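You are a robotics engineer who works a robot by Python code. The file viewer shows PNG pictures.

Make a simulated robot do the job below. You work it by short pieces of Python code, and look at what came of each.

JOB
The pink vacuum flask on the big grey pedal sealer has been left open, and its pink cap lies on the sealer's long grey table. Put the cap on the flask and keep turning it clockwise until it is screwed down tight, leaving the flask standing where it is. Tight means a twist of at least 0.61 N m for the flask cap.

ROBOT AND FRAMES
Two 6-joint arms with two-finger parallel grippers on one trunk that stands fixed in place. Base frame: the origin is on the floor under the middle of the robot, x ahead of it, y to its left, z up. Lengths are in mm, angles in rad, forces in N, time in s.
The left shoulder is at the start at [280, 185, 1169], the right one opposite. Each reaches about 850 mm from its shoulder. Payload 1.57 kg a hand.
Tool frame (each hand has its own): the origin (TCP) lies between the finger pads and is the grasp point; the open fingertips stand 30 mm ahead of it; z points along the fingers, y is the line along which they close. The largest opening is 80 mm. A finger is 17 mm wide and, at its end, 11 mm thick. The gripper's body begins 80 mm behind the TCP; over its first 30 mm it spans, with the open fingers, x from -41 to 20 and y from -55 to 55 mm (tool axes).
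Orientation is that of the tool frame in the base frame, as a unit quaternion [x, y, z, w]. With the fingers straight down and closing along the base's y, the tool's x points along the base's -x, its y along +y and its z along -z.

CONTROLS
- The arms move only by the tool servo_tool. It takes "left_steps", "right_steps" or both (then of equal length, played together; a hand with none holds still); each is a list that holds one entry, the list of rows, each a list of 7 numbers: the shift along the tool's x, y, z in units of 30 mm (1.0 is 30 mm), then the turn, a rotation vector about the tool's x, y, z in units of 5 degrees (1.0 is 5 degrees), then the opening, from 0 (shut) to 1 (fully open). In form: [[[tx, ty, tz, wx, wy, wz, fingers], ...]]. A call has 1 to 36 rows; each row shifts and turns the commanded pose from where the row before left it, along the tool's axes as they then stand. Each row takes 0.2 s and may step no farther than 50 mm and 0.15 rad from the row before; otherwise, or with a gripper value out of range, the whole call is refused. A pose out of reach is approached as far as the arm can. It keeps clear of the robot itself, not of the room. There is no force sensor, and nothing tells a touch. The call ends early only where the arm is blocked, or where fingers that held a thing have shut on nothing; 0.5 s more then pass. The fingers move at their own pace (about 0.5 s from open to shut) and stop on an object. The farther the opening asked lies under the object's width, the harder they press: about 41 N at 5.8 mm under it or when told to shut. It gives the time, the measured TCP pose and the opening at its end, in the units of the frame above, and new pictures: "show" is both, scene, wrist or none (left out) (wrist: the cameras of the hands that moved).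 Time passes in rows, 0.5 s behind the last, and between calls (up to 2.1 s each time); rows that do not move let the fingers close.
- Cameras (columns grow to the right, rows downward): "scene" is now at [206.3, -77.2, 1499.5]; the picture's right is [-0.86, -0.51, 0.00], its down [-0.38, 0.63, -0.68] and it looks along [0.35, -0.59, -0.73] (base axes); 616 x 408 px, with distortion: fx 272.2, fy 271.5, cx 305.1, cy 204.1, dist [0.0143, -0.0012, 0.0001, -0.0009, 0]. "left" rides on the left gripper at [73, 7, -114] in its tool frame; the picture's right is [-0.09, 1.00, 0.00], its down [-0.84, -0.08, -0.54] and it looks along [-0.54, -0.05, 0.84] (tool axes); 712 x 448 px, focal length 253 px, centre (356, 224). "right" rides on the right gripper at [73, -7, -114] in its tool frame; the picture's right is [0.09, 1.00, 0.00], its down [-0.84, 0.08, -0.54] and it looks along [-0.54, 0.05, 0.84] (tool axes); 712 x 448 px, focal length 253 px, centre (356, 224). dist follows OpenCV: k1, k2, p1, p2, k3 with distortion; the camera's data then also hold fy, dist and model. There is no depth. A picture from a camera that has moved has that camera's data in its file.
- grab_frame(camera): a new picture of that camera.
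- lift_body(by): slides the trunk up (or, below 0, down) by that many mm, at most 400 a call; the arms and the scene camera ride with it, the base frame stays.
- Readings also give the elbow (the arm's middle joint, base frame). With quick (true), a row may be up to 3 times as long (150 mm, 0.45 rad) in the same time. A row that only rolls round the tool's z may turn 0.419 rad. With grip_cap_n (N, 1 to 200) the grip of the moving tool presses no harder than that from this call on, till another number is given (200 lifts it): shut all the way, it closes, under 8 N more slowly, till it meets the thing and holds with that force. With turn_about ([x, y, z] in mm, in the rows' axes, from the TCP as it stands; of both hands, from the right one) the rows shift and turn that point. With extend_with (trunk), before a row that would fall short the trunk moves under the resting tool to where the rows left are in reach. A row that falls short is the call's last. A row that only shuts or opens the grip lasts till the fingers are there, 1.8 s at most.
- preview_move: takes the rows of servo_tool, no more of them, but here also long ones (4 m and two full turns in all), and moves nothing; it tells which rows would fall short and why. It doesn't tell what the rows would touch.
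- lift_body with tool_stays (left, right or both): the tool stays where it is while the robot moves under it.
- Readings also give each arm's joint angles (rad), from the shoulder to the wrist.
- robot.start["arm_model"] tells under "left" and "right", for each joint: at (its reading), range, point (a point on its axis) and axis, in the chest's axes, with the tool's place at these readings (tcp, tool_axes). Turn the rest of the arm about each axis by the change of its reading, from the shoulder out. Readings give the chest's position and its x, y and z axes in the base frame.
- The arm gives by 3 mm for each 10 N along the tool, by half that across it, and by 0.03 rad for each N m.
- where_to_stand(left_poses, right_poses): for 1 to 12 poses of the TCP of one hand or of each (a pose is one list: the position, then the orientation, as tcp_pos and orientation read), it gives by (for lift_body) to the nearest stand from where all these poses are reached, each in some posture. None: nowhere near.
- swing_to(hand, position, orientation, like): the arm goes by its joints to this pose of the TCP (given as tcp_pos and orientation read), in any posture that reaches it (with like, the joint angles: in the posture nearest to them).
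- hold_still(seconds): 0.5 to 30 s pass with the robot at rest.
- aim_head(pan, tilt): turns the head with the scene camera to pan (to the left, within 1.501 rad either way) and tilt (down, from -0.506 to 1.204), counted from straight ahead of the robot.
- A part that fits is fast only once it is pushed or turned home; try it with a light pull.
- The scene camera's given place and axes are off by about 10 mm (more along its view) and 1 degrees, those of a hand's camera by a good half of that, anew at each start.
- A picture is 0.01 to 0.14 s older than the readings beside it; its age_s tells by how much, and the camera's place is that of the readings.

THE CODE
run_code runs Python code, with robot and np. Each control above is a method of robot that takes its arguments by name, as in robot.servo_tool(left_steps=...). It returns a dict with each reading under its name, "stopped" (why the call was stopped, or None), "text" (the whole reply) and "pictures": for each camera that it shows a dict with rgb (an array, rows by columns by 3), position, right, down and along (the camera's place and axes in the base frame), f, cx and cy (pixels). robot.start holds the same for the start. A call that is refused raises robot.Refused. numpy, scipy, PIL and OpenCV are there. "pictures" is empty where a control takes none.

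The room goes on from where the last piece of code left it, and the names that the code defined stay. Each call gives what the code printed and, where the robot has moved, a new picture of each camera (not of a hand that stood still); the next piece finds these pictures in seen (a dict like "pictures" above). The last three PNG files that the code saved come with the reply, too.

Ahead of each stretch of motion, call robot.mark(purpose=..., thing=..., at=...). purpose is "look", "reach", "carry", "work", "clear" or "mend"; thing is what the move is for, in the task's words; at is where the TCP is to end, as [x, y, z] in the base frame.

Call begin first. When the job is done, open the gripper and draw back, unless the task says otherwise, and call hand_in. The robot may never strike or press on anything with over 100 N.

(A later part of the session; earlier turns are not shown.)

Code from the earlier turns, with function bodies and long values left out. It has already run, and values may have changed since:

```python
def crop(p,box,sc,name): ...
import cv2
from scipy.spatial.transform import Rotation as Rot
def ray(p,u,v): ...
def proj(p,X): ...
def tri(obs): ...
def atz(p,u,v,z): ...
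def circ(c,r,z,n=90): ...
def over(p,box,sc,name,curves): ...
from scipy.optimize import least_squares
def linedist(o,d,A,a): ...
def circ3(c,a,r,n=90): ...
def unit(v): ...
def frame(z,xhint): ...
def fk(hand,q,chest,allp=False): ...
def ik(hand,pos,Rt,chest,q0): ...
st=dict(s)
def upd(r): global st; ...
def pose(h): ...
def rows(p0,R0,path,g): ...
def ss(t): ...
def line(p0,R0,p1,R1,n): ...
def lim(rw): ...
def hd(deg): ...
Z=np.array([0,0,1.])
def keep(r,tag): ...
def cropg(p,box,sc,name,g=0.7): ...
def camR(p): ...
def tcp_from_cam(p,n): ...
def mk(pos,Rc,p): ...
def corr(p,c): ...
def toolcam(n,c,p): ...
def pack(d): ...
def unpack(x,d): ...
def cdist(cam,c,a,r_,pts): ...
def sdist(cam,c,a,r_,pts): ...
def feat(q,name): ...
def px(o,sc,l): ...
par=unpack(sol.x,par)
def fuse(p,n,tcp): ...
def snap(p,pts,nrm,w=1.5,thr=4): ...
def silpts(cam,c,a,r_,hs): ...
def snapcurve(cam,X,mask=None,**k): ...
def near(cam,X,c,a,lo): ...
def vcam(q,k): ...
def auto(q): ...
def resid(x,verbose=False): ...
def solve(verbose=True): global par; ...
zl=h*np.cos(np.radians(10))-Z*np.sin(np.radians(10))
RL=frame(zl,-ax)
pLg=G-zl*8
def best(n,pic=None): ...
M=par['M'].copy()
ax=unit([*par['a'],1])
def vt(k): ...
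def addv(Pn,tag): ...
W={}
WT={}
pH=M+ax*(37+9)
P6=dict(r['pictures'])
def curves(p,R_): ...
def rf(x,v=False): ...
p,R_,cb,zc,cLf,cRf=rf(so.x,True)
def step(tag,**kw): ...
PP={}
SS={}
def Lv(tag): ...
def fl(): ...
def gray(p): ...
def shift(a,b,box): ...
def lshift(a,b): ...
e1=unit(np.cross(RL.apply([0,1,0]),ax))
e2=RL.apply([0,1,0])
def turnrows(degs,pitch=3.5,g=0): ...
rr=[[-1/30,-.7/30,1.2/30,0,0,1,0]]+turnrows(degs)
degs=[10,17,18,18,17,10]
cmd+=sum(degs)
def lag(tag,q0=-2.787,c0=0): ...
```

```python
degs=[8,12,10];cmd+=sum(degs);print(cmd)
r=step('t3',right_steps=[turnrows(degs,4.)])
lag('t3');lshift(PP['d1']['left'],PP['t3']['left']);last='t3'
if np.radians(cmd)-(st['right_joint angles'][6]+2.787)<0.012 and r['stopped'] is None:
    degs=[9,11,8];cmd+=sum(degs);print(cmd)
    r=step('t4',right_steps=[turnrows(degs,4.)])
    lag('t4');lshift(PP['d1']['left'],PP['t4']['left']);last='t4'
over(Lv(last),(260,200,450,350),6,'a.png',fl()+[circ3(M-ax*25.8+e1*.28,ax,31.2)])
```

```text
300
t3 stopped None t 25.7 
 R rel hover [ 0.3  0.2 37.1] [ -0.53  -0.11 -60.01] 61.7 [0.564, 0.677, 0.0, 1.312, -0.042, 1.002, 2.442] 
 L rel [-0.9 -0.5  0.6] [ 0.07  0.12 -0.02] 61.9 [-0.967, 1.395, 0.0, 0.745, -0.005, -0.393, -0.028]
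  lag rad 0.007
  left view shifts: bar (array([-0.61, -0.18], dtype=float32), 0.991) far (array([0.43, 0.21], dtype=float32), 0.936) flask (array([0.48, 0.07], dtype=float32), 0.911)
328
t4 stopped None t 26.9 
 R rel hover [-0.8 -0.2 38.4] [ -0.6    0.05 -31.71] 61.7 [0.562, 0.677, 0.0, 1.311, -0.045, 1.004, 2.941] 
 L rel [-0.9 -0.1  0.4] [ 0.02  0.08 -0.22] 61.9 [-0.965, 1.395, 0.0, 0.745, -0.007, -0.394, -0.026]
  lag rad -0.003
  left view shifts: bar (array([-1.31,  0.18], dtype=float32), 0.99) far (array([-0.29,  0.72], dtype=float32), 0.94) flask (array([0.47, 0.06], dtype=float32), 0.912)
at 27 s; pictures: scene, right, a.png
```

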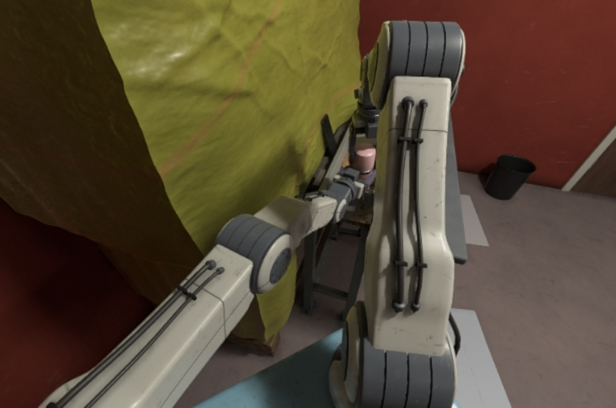

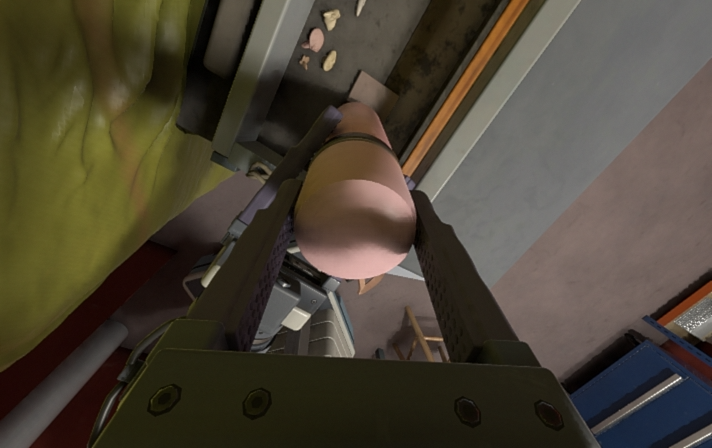

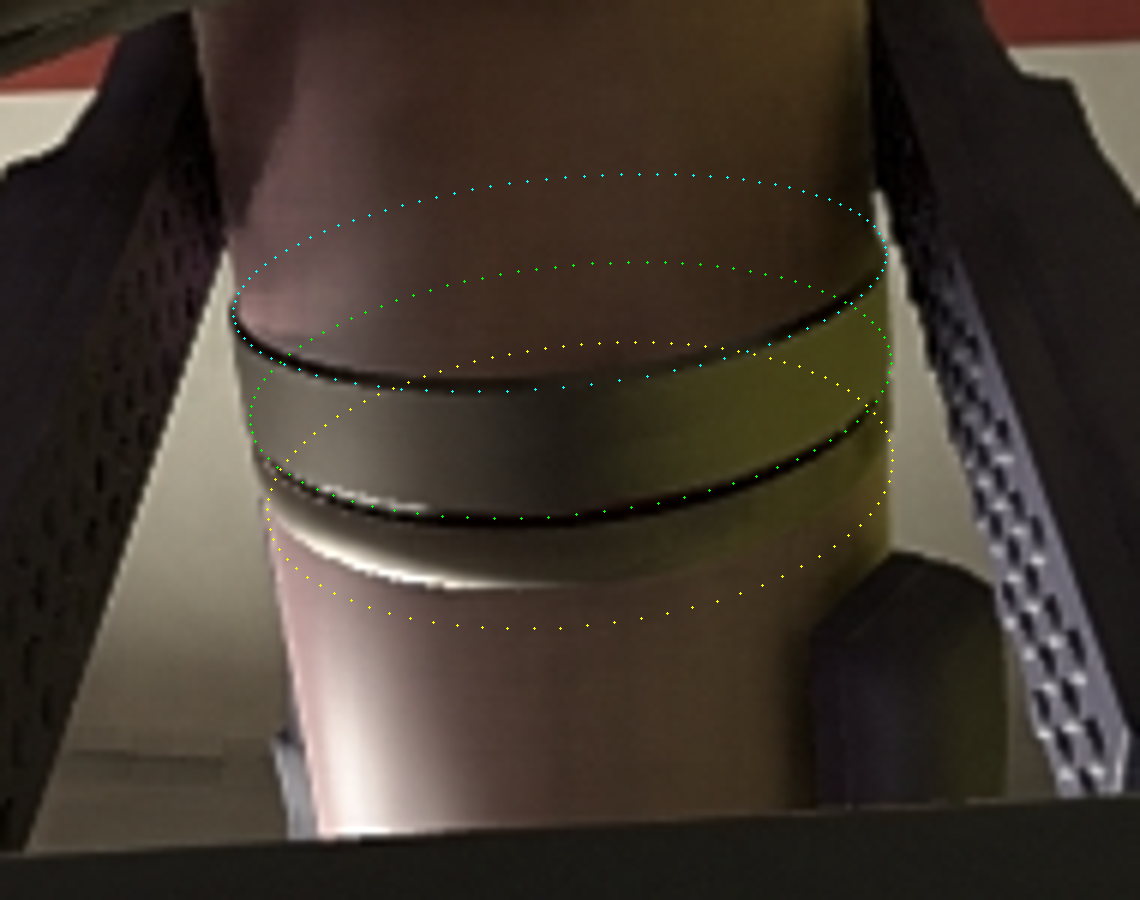

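```python
robot.mark(purpose="work",thing="wind the wrist back and grip the pink cap anew to screw on",at=(pH-ax*38).round().tolist())
rr=[[0,0,0,0,0,0,.92],[0,0,0,0,0,0,.92]]
r=upd(robot.servo_tool(right_steps=[rr[:1]],show='none'));print(st['right_gripper_width'],r['stopped'])
if st['right_gripper_width']>69:
    r=step('b1',right_steps=[turnrows([-12,-20,-23,-23,-24*.99,-23,-23,-20,-12.24],0,.92)])
    lshift(PP['d1']['left'],PP['b1']['left'])
    over(Lv('b1'),(260,200,450,350),6,'a.png',fl()+[circ3(M-ax*25.8+e1*.28,ax,31.2)])
    def capintool(tag,show=None):
        cam=toolcam('right',par['cr'],PP[tag]['right']);c=np.array([-.4,0,-12.4])
        for w in (4,2):
            pts=snapcurve(cam,circ3(c,Z,28.5,73),w=w)
            so=least_squares(lambda x:cdist(cam,x,Z,28.5,pts)/.3,c,loss='cauchy');c=so.x
        if show: over(cam,(260,90,450,300),5,show,[circ3(c,Z,28.5),circ3(c+Z*50.5,Z,31)])
        return c.round(2)
    for t in ('d1','d2','t1','t2','t4'): print(t,capintool(t))
    print(capintool('b1','b.png'))
```

```text
73.8 None
b1 stopped None t 30.2 
 R rel hover [-0.5 -3.4 38.7] [  0.42   0.79 147.83] 73.8 [0.559, 0.677, 0.0, 1.316, -0.047, 0.995, -0.204] 
 L rel [-0.8 -0.1  0.5] [-0.06 -0.05 -0.09] 61.9 [-0.967, 1.393, 0.0, 0.75, 0.0, -0.4, -0.033]
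  left view shifts: bar (array([-0.19,  0.21], dtype=float32), 0.996) far (array([ 0.07, -0.14], dtype=float32), 0.96) flask (array([0.46, 0.07], dtype=float32), 0.916)
d1 [ -0.74   0.17 -12.09]
d2 [ -0.67   0.19 -12.23]
t1 [ -0.73   0.17 -12.05]
t2 [ -0.72   0.19 -12.06]
t4 [ -0.7    0.15 -12.09]
[ -0.14  -1.41 -13.2 ]
at 30 s; pictures: scene, right, a.png, b.png
```

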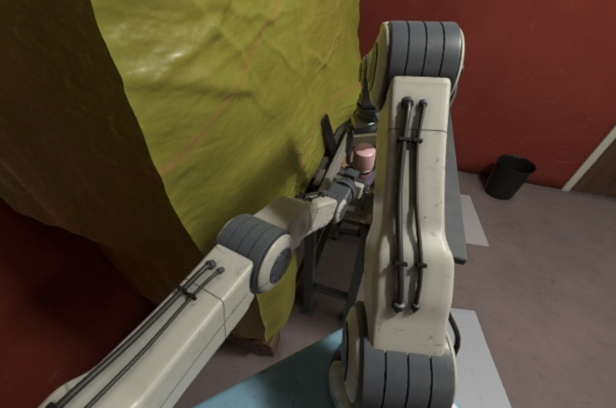

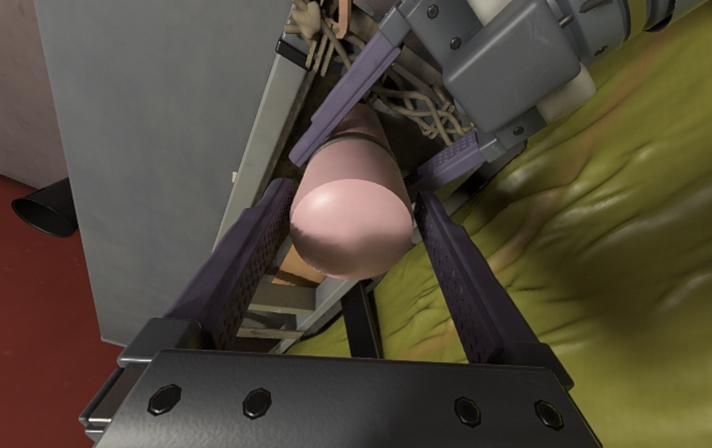

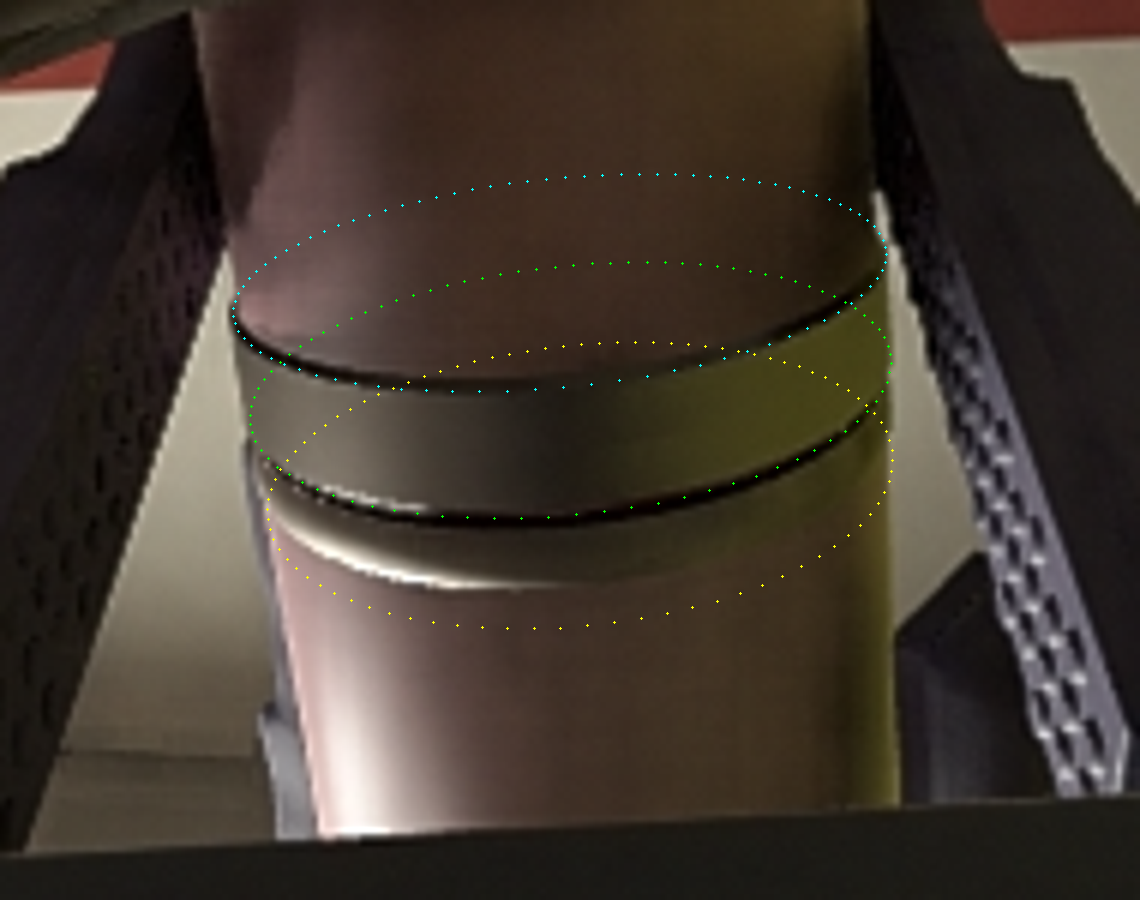

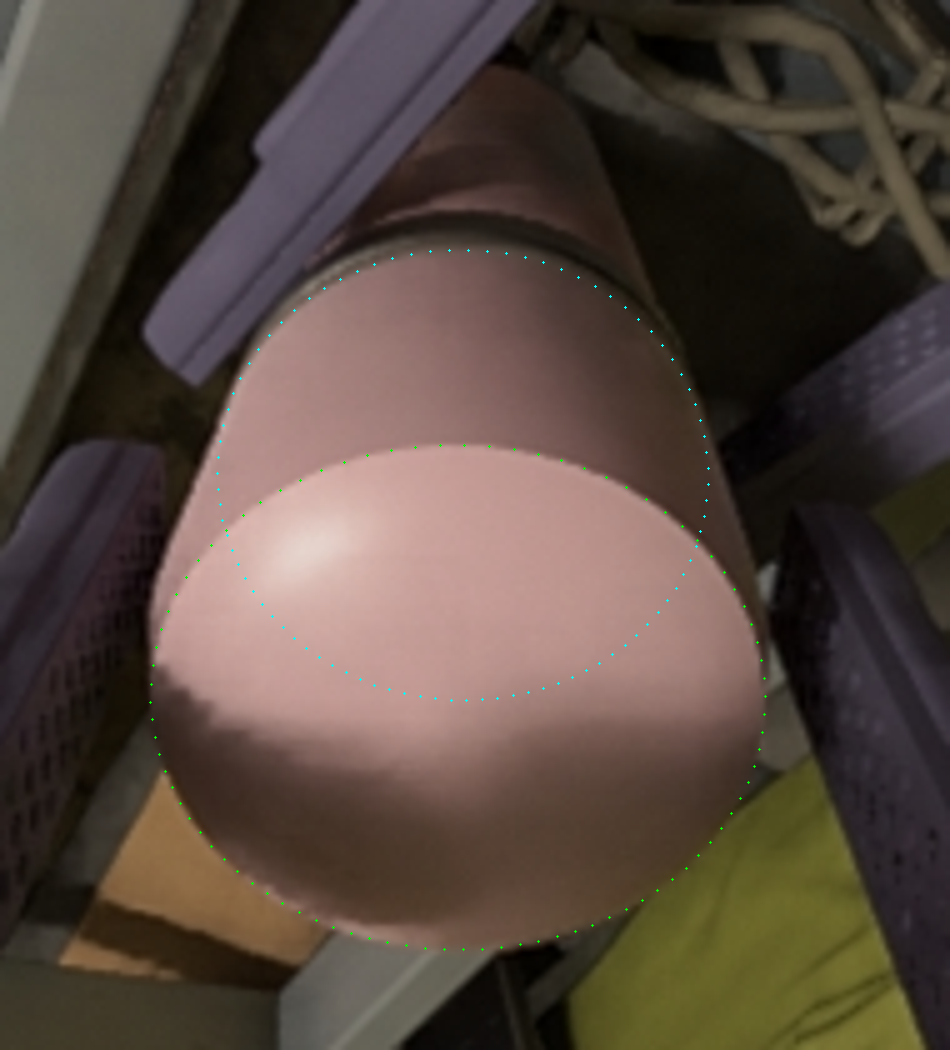

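```python
robot.mark(purpose="work",thing="screw the pink cap down tight",at=(pH-ax*39).round().tolist())
q0b=st['right_joint angles'][6];Rb=WT['r_b1'][1]
def lag2(tag):
    a=np.radians(cmd)-(SS[tag]['right_joint angles'][6]-q0b);b=np.radians(cmd)-(Rb.inv()*WT['r_'+tag][1]).as_rotvec()[2]
    print('  cmd',cmd,'lag joint',round(a,3),'lag pose',round(b,3));return (a+b)/2
degs=[8,12,12,8];cmd=sum(degs)
rr=[[0,-1.6/30,0,0,0,0,.82],[0,0,0,0,0,0,0],[0,0,0,0,0,0,0]]+turnrows(degs,4.5)
r=step('u0',right_steps=[rr]);lg=lag2('u0');lshift(PP['d1']['left'],PP['u0']['left']);last='u0'
i=0
while lg<0.011 and cmd<100 and r['stopped'] is None:
    i+=1;last='u%d'%i;degs=[10,10];cmd+=20
    r=step(last,right_steps=[turnrows(degs,4.5)]);lg=lag2(last);lshift(PP['d1']['left'],PP[last]['left'])
over(Lv(last),(260,200,450,350),6,'a.png',fl()+[circ3(M-ax*25.8+e1*.28,ax,31.2)])
```

```text
u0 stopped None t 32.2 
 R rel hover [ 0.2  0.1 39.4] [  -0.4    -0.98 -174.14] 61.5 [0.562, 0.681, 0.0, 1.311, -0.049, 1.0, 0.456] 
 L rel [-0.5 -1.   0.1] [1.71 0.09 0.19] 60.1 [-0.956, 1.391, 0.0, 0.752, -0.105, -0.396, 0.056]
  cmd 40 lag joint 0.038 lag pose 0.034
  left view shifts: bar (array([-4.41,  1.95], dtype=float32), 0.843) far (array([9.36, 1.49], dtype=float32), 0.897) flask (array([-0.15, -0.29], dtype=float32), 0.914)
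at 32 s; pictures: scene, right, a.png
```

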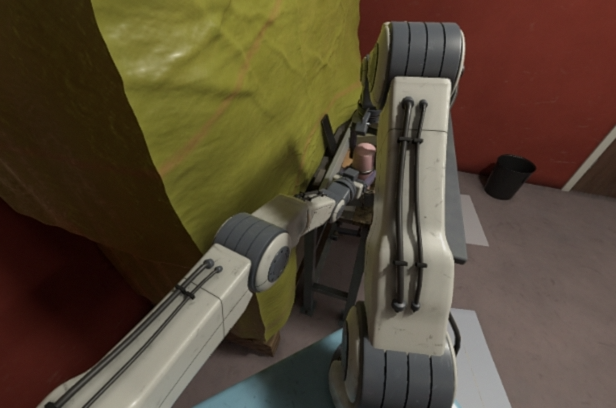

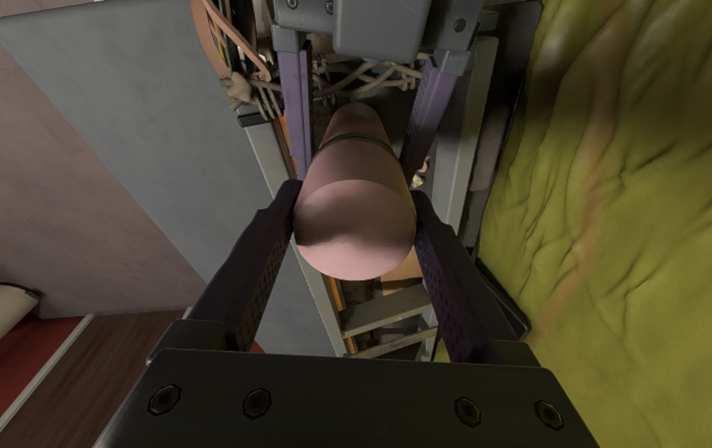

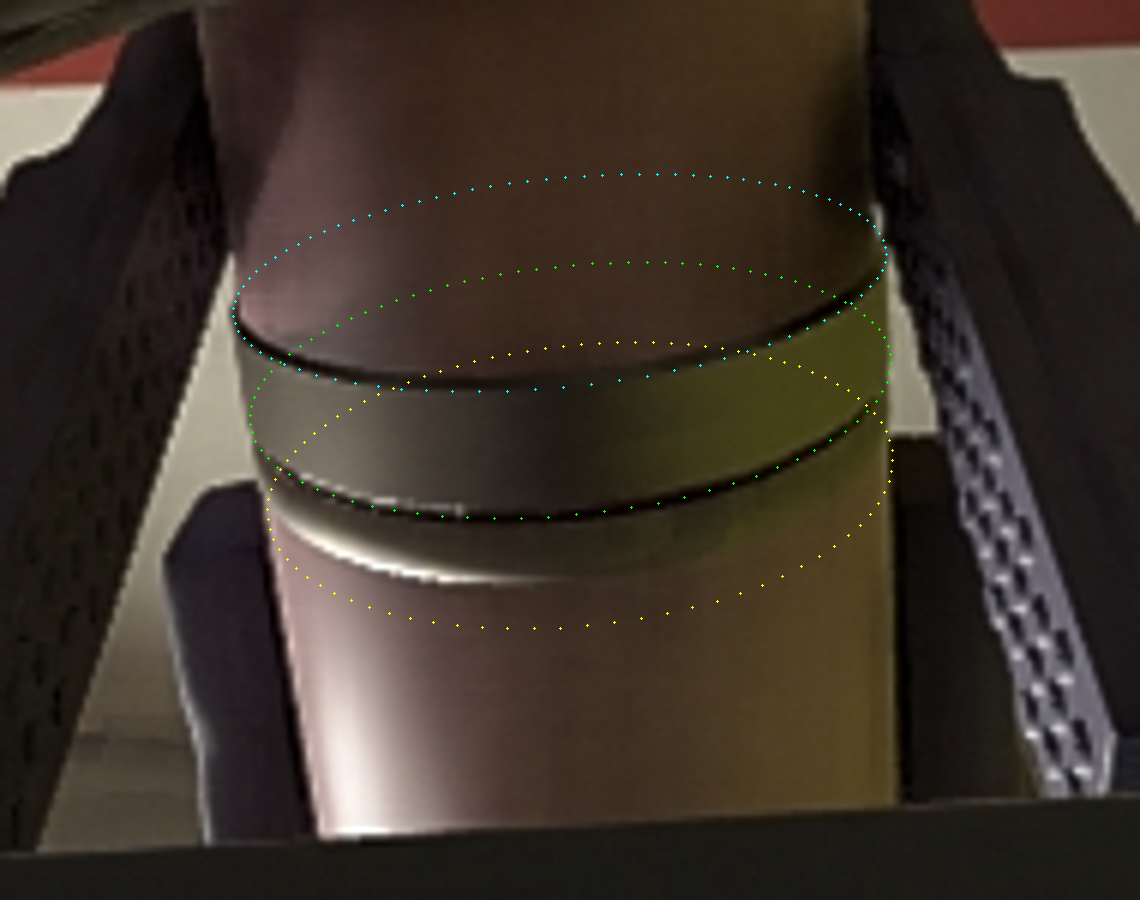

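```python
a=PP['b1']['left'];b=PP['u0']['left']
ga=gray(a).astype(np.uint8);gb=gray(b).astype(np.uint8)
cl_=cv2.createCLAHE(3,(6,6));ga=cl_.apply(ga);gb=cl_.apply(gb)
mask=np.zeros_like(ga);mask[60:420,580:700]=255;mask[165:260,500:600]=255
p0=cv2.goodFeaturesToTrack(ga,150,.02,6,mask=mask);p1,ok,_=cv2.calcOpticalFlowPyrLK(ga,gb,p0,None,winSize=(25,25),maxLevel=3)
cam=toolcam('left',par['cl'],a)
A=np.array([ray(cam,*q)[1] for q in p0[ok==1]]);Bv=np.array([ray(cam,*q)[1] for q in p1[ok==1]])
Rl0=WT['l_b1'][1];Rl1=WT['l_u0'][1];axl=Rl0.inv().apply(-ax)
print('left twist by readings',(Rl0.inv()*Rl1).as_rotvec()@axl)
o=cam['position'];Xs=o+A*((195-o[1])/A[:,1])[:,None]
def f(x):
    Y=Rot.from_rotvec(x[:3]).inv().apply(Xs-x[3:])-o;return np.r_[((Y/np.linalg.norm(Y,axis=1)[:,None])-Bv).ravel()*500,x[3:]/.5]
so=least_squares(f,np.zeros(6),loss='cauchy');print('by picture',so.x.round(4),'twist',so.x[:3]@axl,'N m',so.x[:3]@axl/.03,len(A),np.median(abs(so.fun)))
print(capintool('u0'))
```

```text
left twist by readings 0.030838609108099543
by picture [ 0.0324  0.0021  0.0099  1.3978 -0.7847 -0.4849] twist 0.03389406453384445 N m 1.1298021511281484 124 0.10475528351322483
[ -0.29  -0.04 -13.24]
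at 32 s; pictures: none, as the robot has not moved
```

```python
p,R_=WT['r_u0']
robot.mark(purpose="clear",thing="the pink cap",at=(p+ax*110).round().tolist())
rr=[[0,0,0,0,0,0,.8],[0,0,0,0,0,0,.93]]+[[0,0,-d/30,0,0,0,g] for d,g in zip((6,16,24,26,22,12,4),(.93,.95,1,1,1,1,1))]
r=step('c1',right_steps=[rr]);lshift(PP['d1']['left'],PP['c1']['left'])
over(Lv('c1'),(260,200,450,350),6,'a.png',fl()+[circ3(M-ax*25.8+e1*.28,ax,31.2)])
```

```text
c1 stopped None t 34.5 
 R rel hover [ -2.   -1.6 -70.8] [  -0.8    -0.48 -172.07] 79.7 [0.555, 0.55, 0.0, 1.166, -0.04, 1.271, 0.485] 
 L rel [-0.1  0.   0.5] [ 0.04  0.05 -0.26] 60.2 [-0.967, 1.391, 0.0, 0.754, -0.002, -0.396, -0.03]
  left view shifts: bar (array([1.33, 0.7 ], dtype=float32), 0.982) far (array([-0.04,  1.16], dtype=float32), 0.949) flask (array([-0.02, -0.14], dtype=float32), 0.927)
at 34 s; pictures: scene, right, a.png
```

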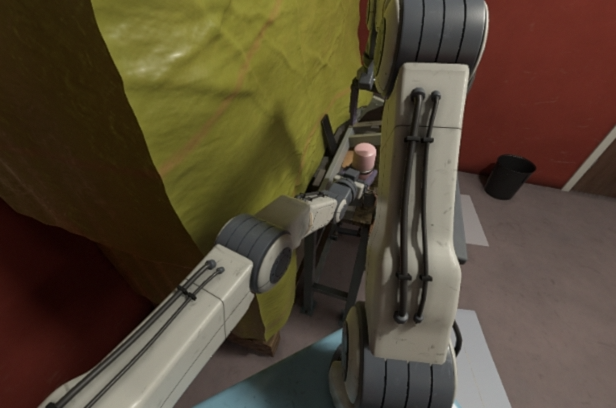

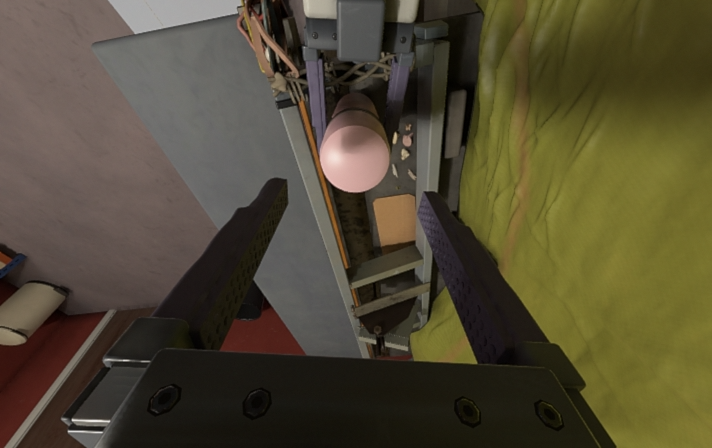

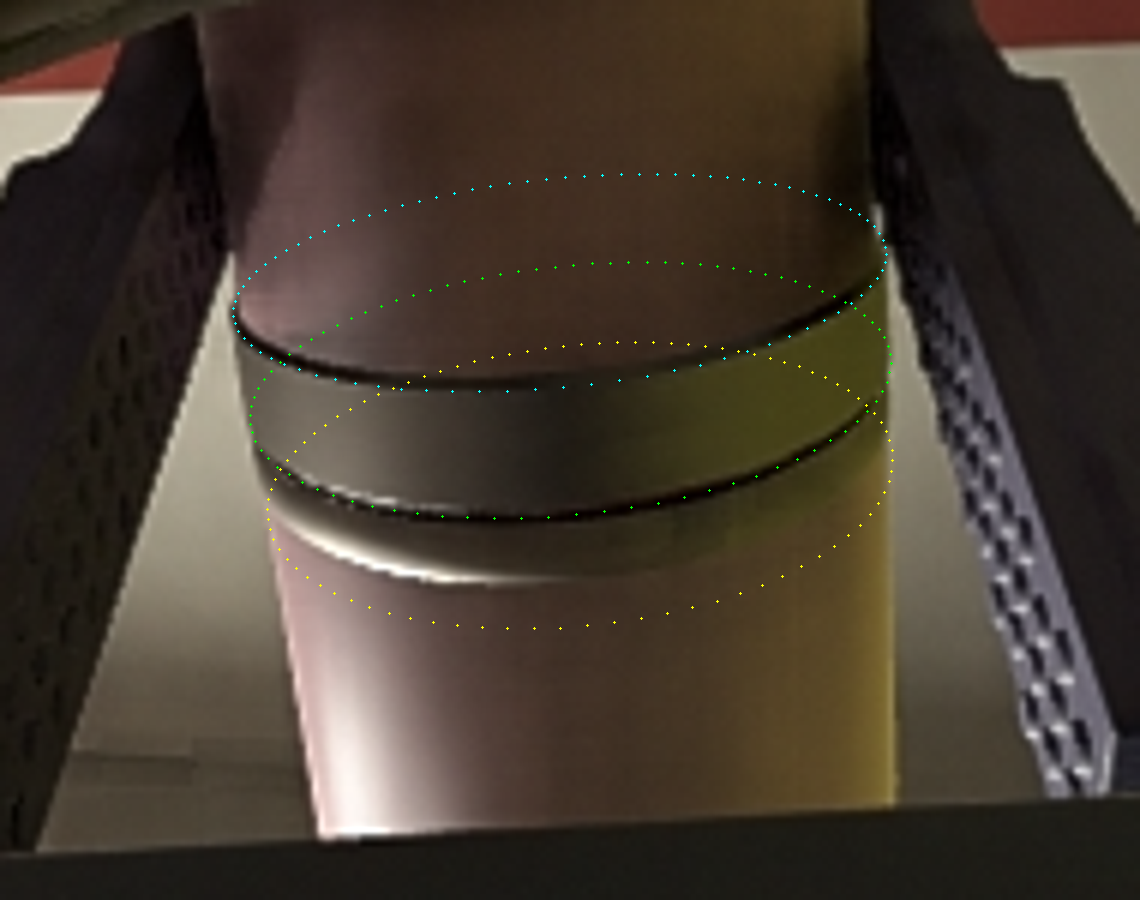

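```python
robot.mark(purpose="clear",thing="the flask",at=(pLg-zl*140).round().tolist())
r=step('c2',left_steps=[[[0,0,0,0,0,0,g] for g in (.74,.8,.9,1)]])
over(W['l_c2'],(230,80,480,350),4,'a.png',fl()+[circ3(M-ax*64,ax,30.9)])
```

```text
c2 stopped None t 35.9 
 R rel hover [ -2.   -1.6 -70.5] [  -0.79   -0.49 -172.07] 79.7 [0.555, 0.552, 0.0, 1.166, -0.04, 1.269, 0.485] 
 L rel [-0.6  0.3  1. ] [ 0.02  0.11 -0.3 ] 80.1 [-0.967, 1.391, 0.0, 0.749, -0.002, -0.393, -0.03]
at 36 s; pictures: scene, left, a.png
```

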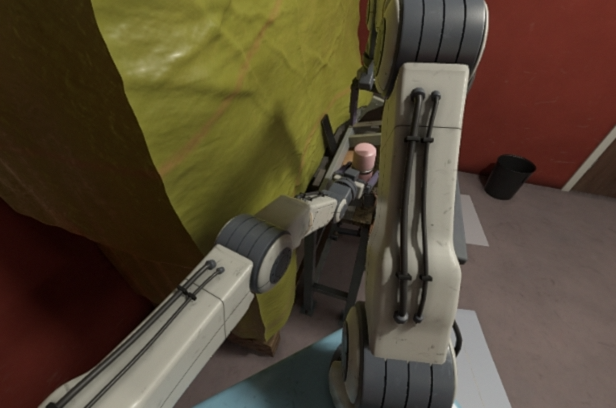

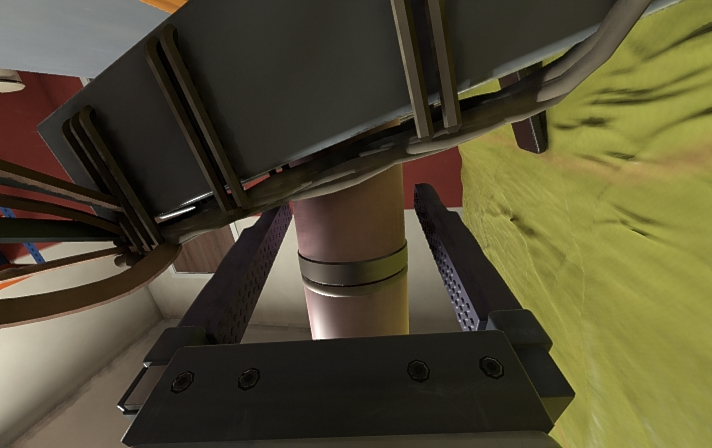

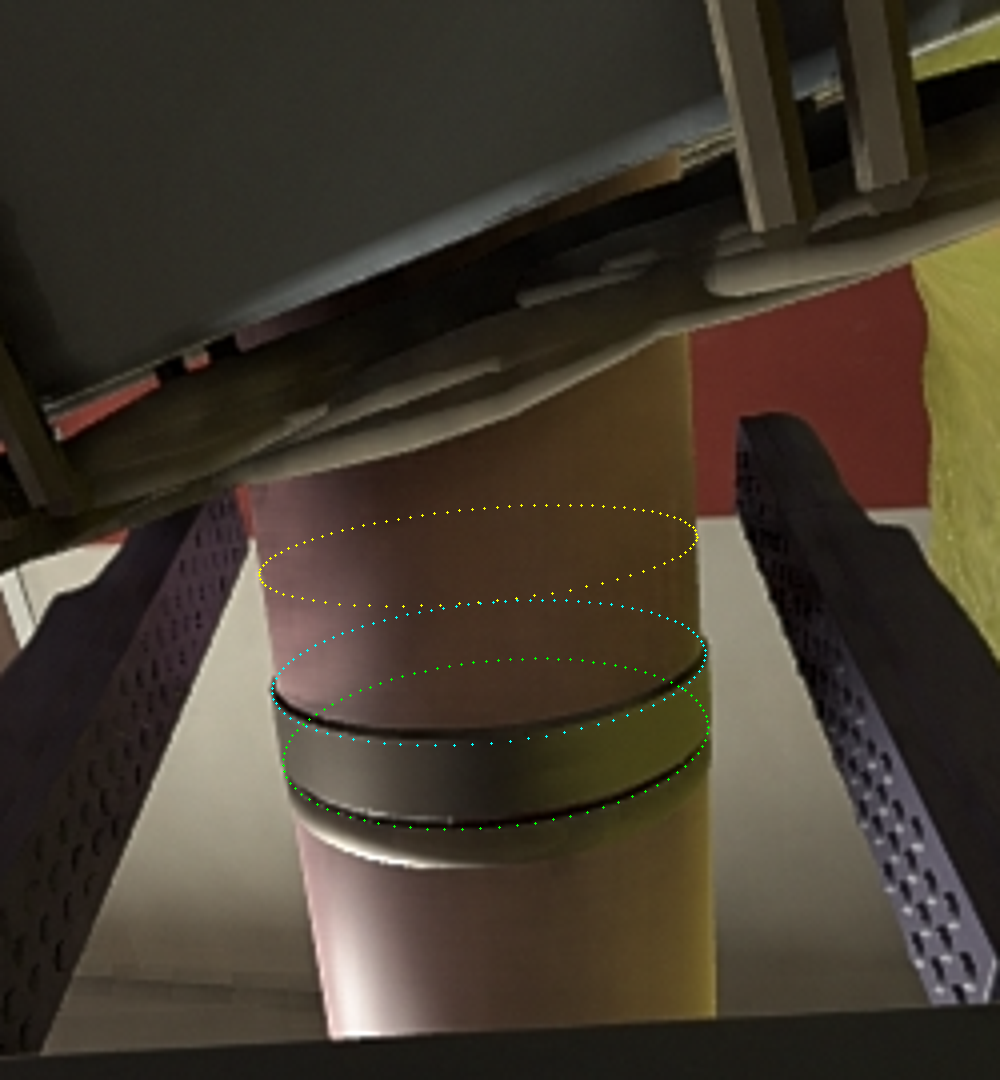

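```python
N=10;ds=np.diff([ss(i/N) for i in range(N+1)])
rl=[[0,0,float(-140*d/30),0,0,0,1] for d in ds];rr=[[0,0,float(-40*d/30),0,0,0,1] for d in ds]
t=robot.preview_move(left_steps=[rl],right_steps=[rr])['text'];print(t)
if 'every row' in t:
    r=step('c3',left_steps=[rl],right_steps=[rr])
    over(W['l_c3'],(280,70,420,270),5,'a.png',fl()+[circ3(M-ax*64,ax,30.9)])
```

```text
every row is in reach
c3 stopped None t 38.4 
 R rel hover [   0.2   -1.2 -112. ] [  -0.8    -0.49 -172.01] 79.7 [0.553, 0.536, 0.0, 1.054, -0.04, 1.398, 0.482] 
 L rel [  -1.3   -1.  -138.4] [ 0.05  0.12 -0.28] 80.1 [-0.967, 0.955, 0.0, 1.696, -0.002, -0.904, -0.03]
at 38 s; pictures: scene, right, left, a.png
```

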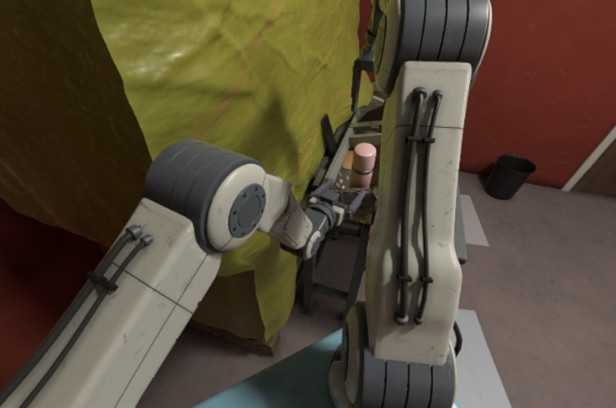

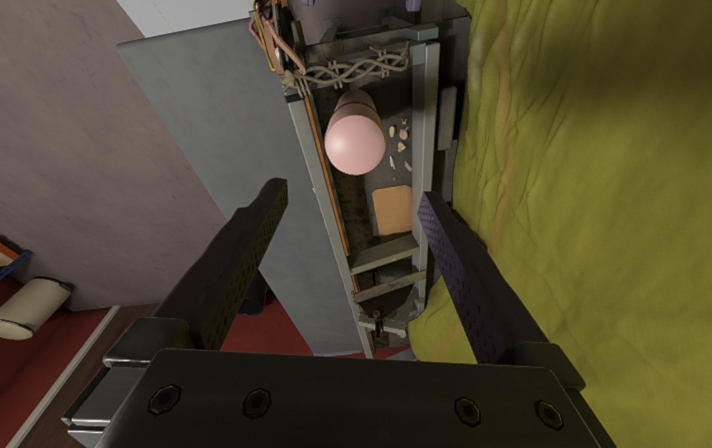

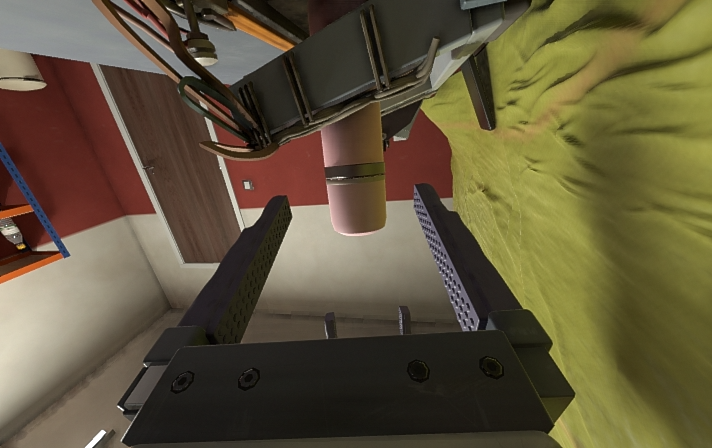

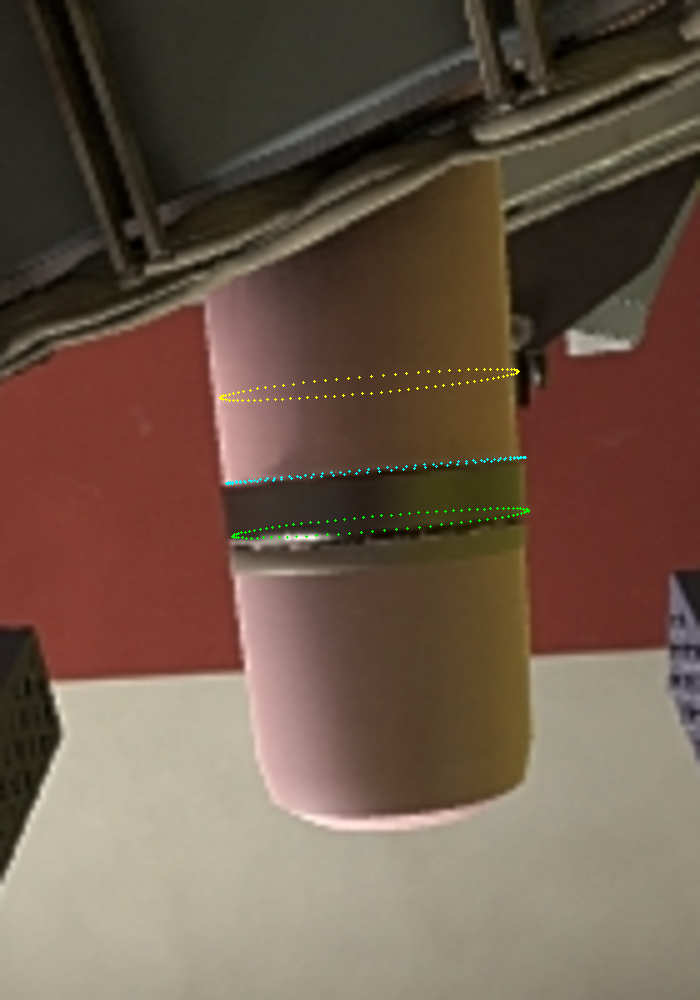

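Request:
hand_in()

```text
Handed in.
```

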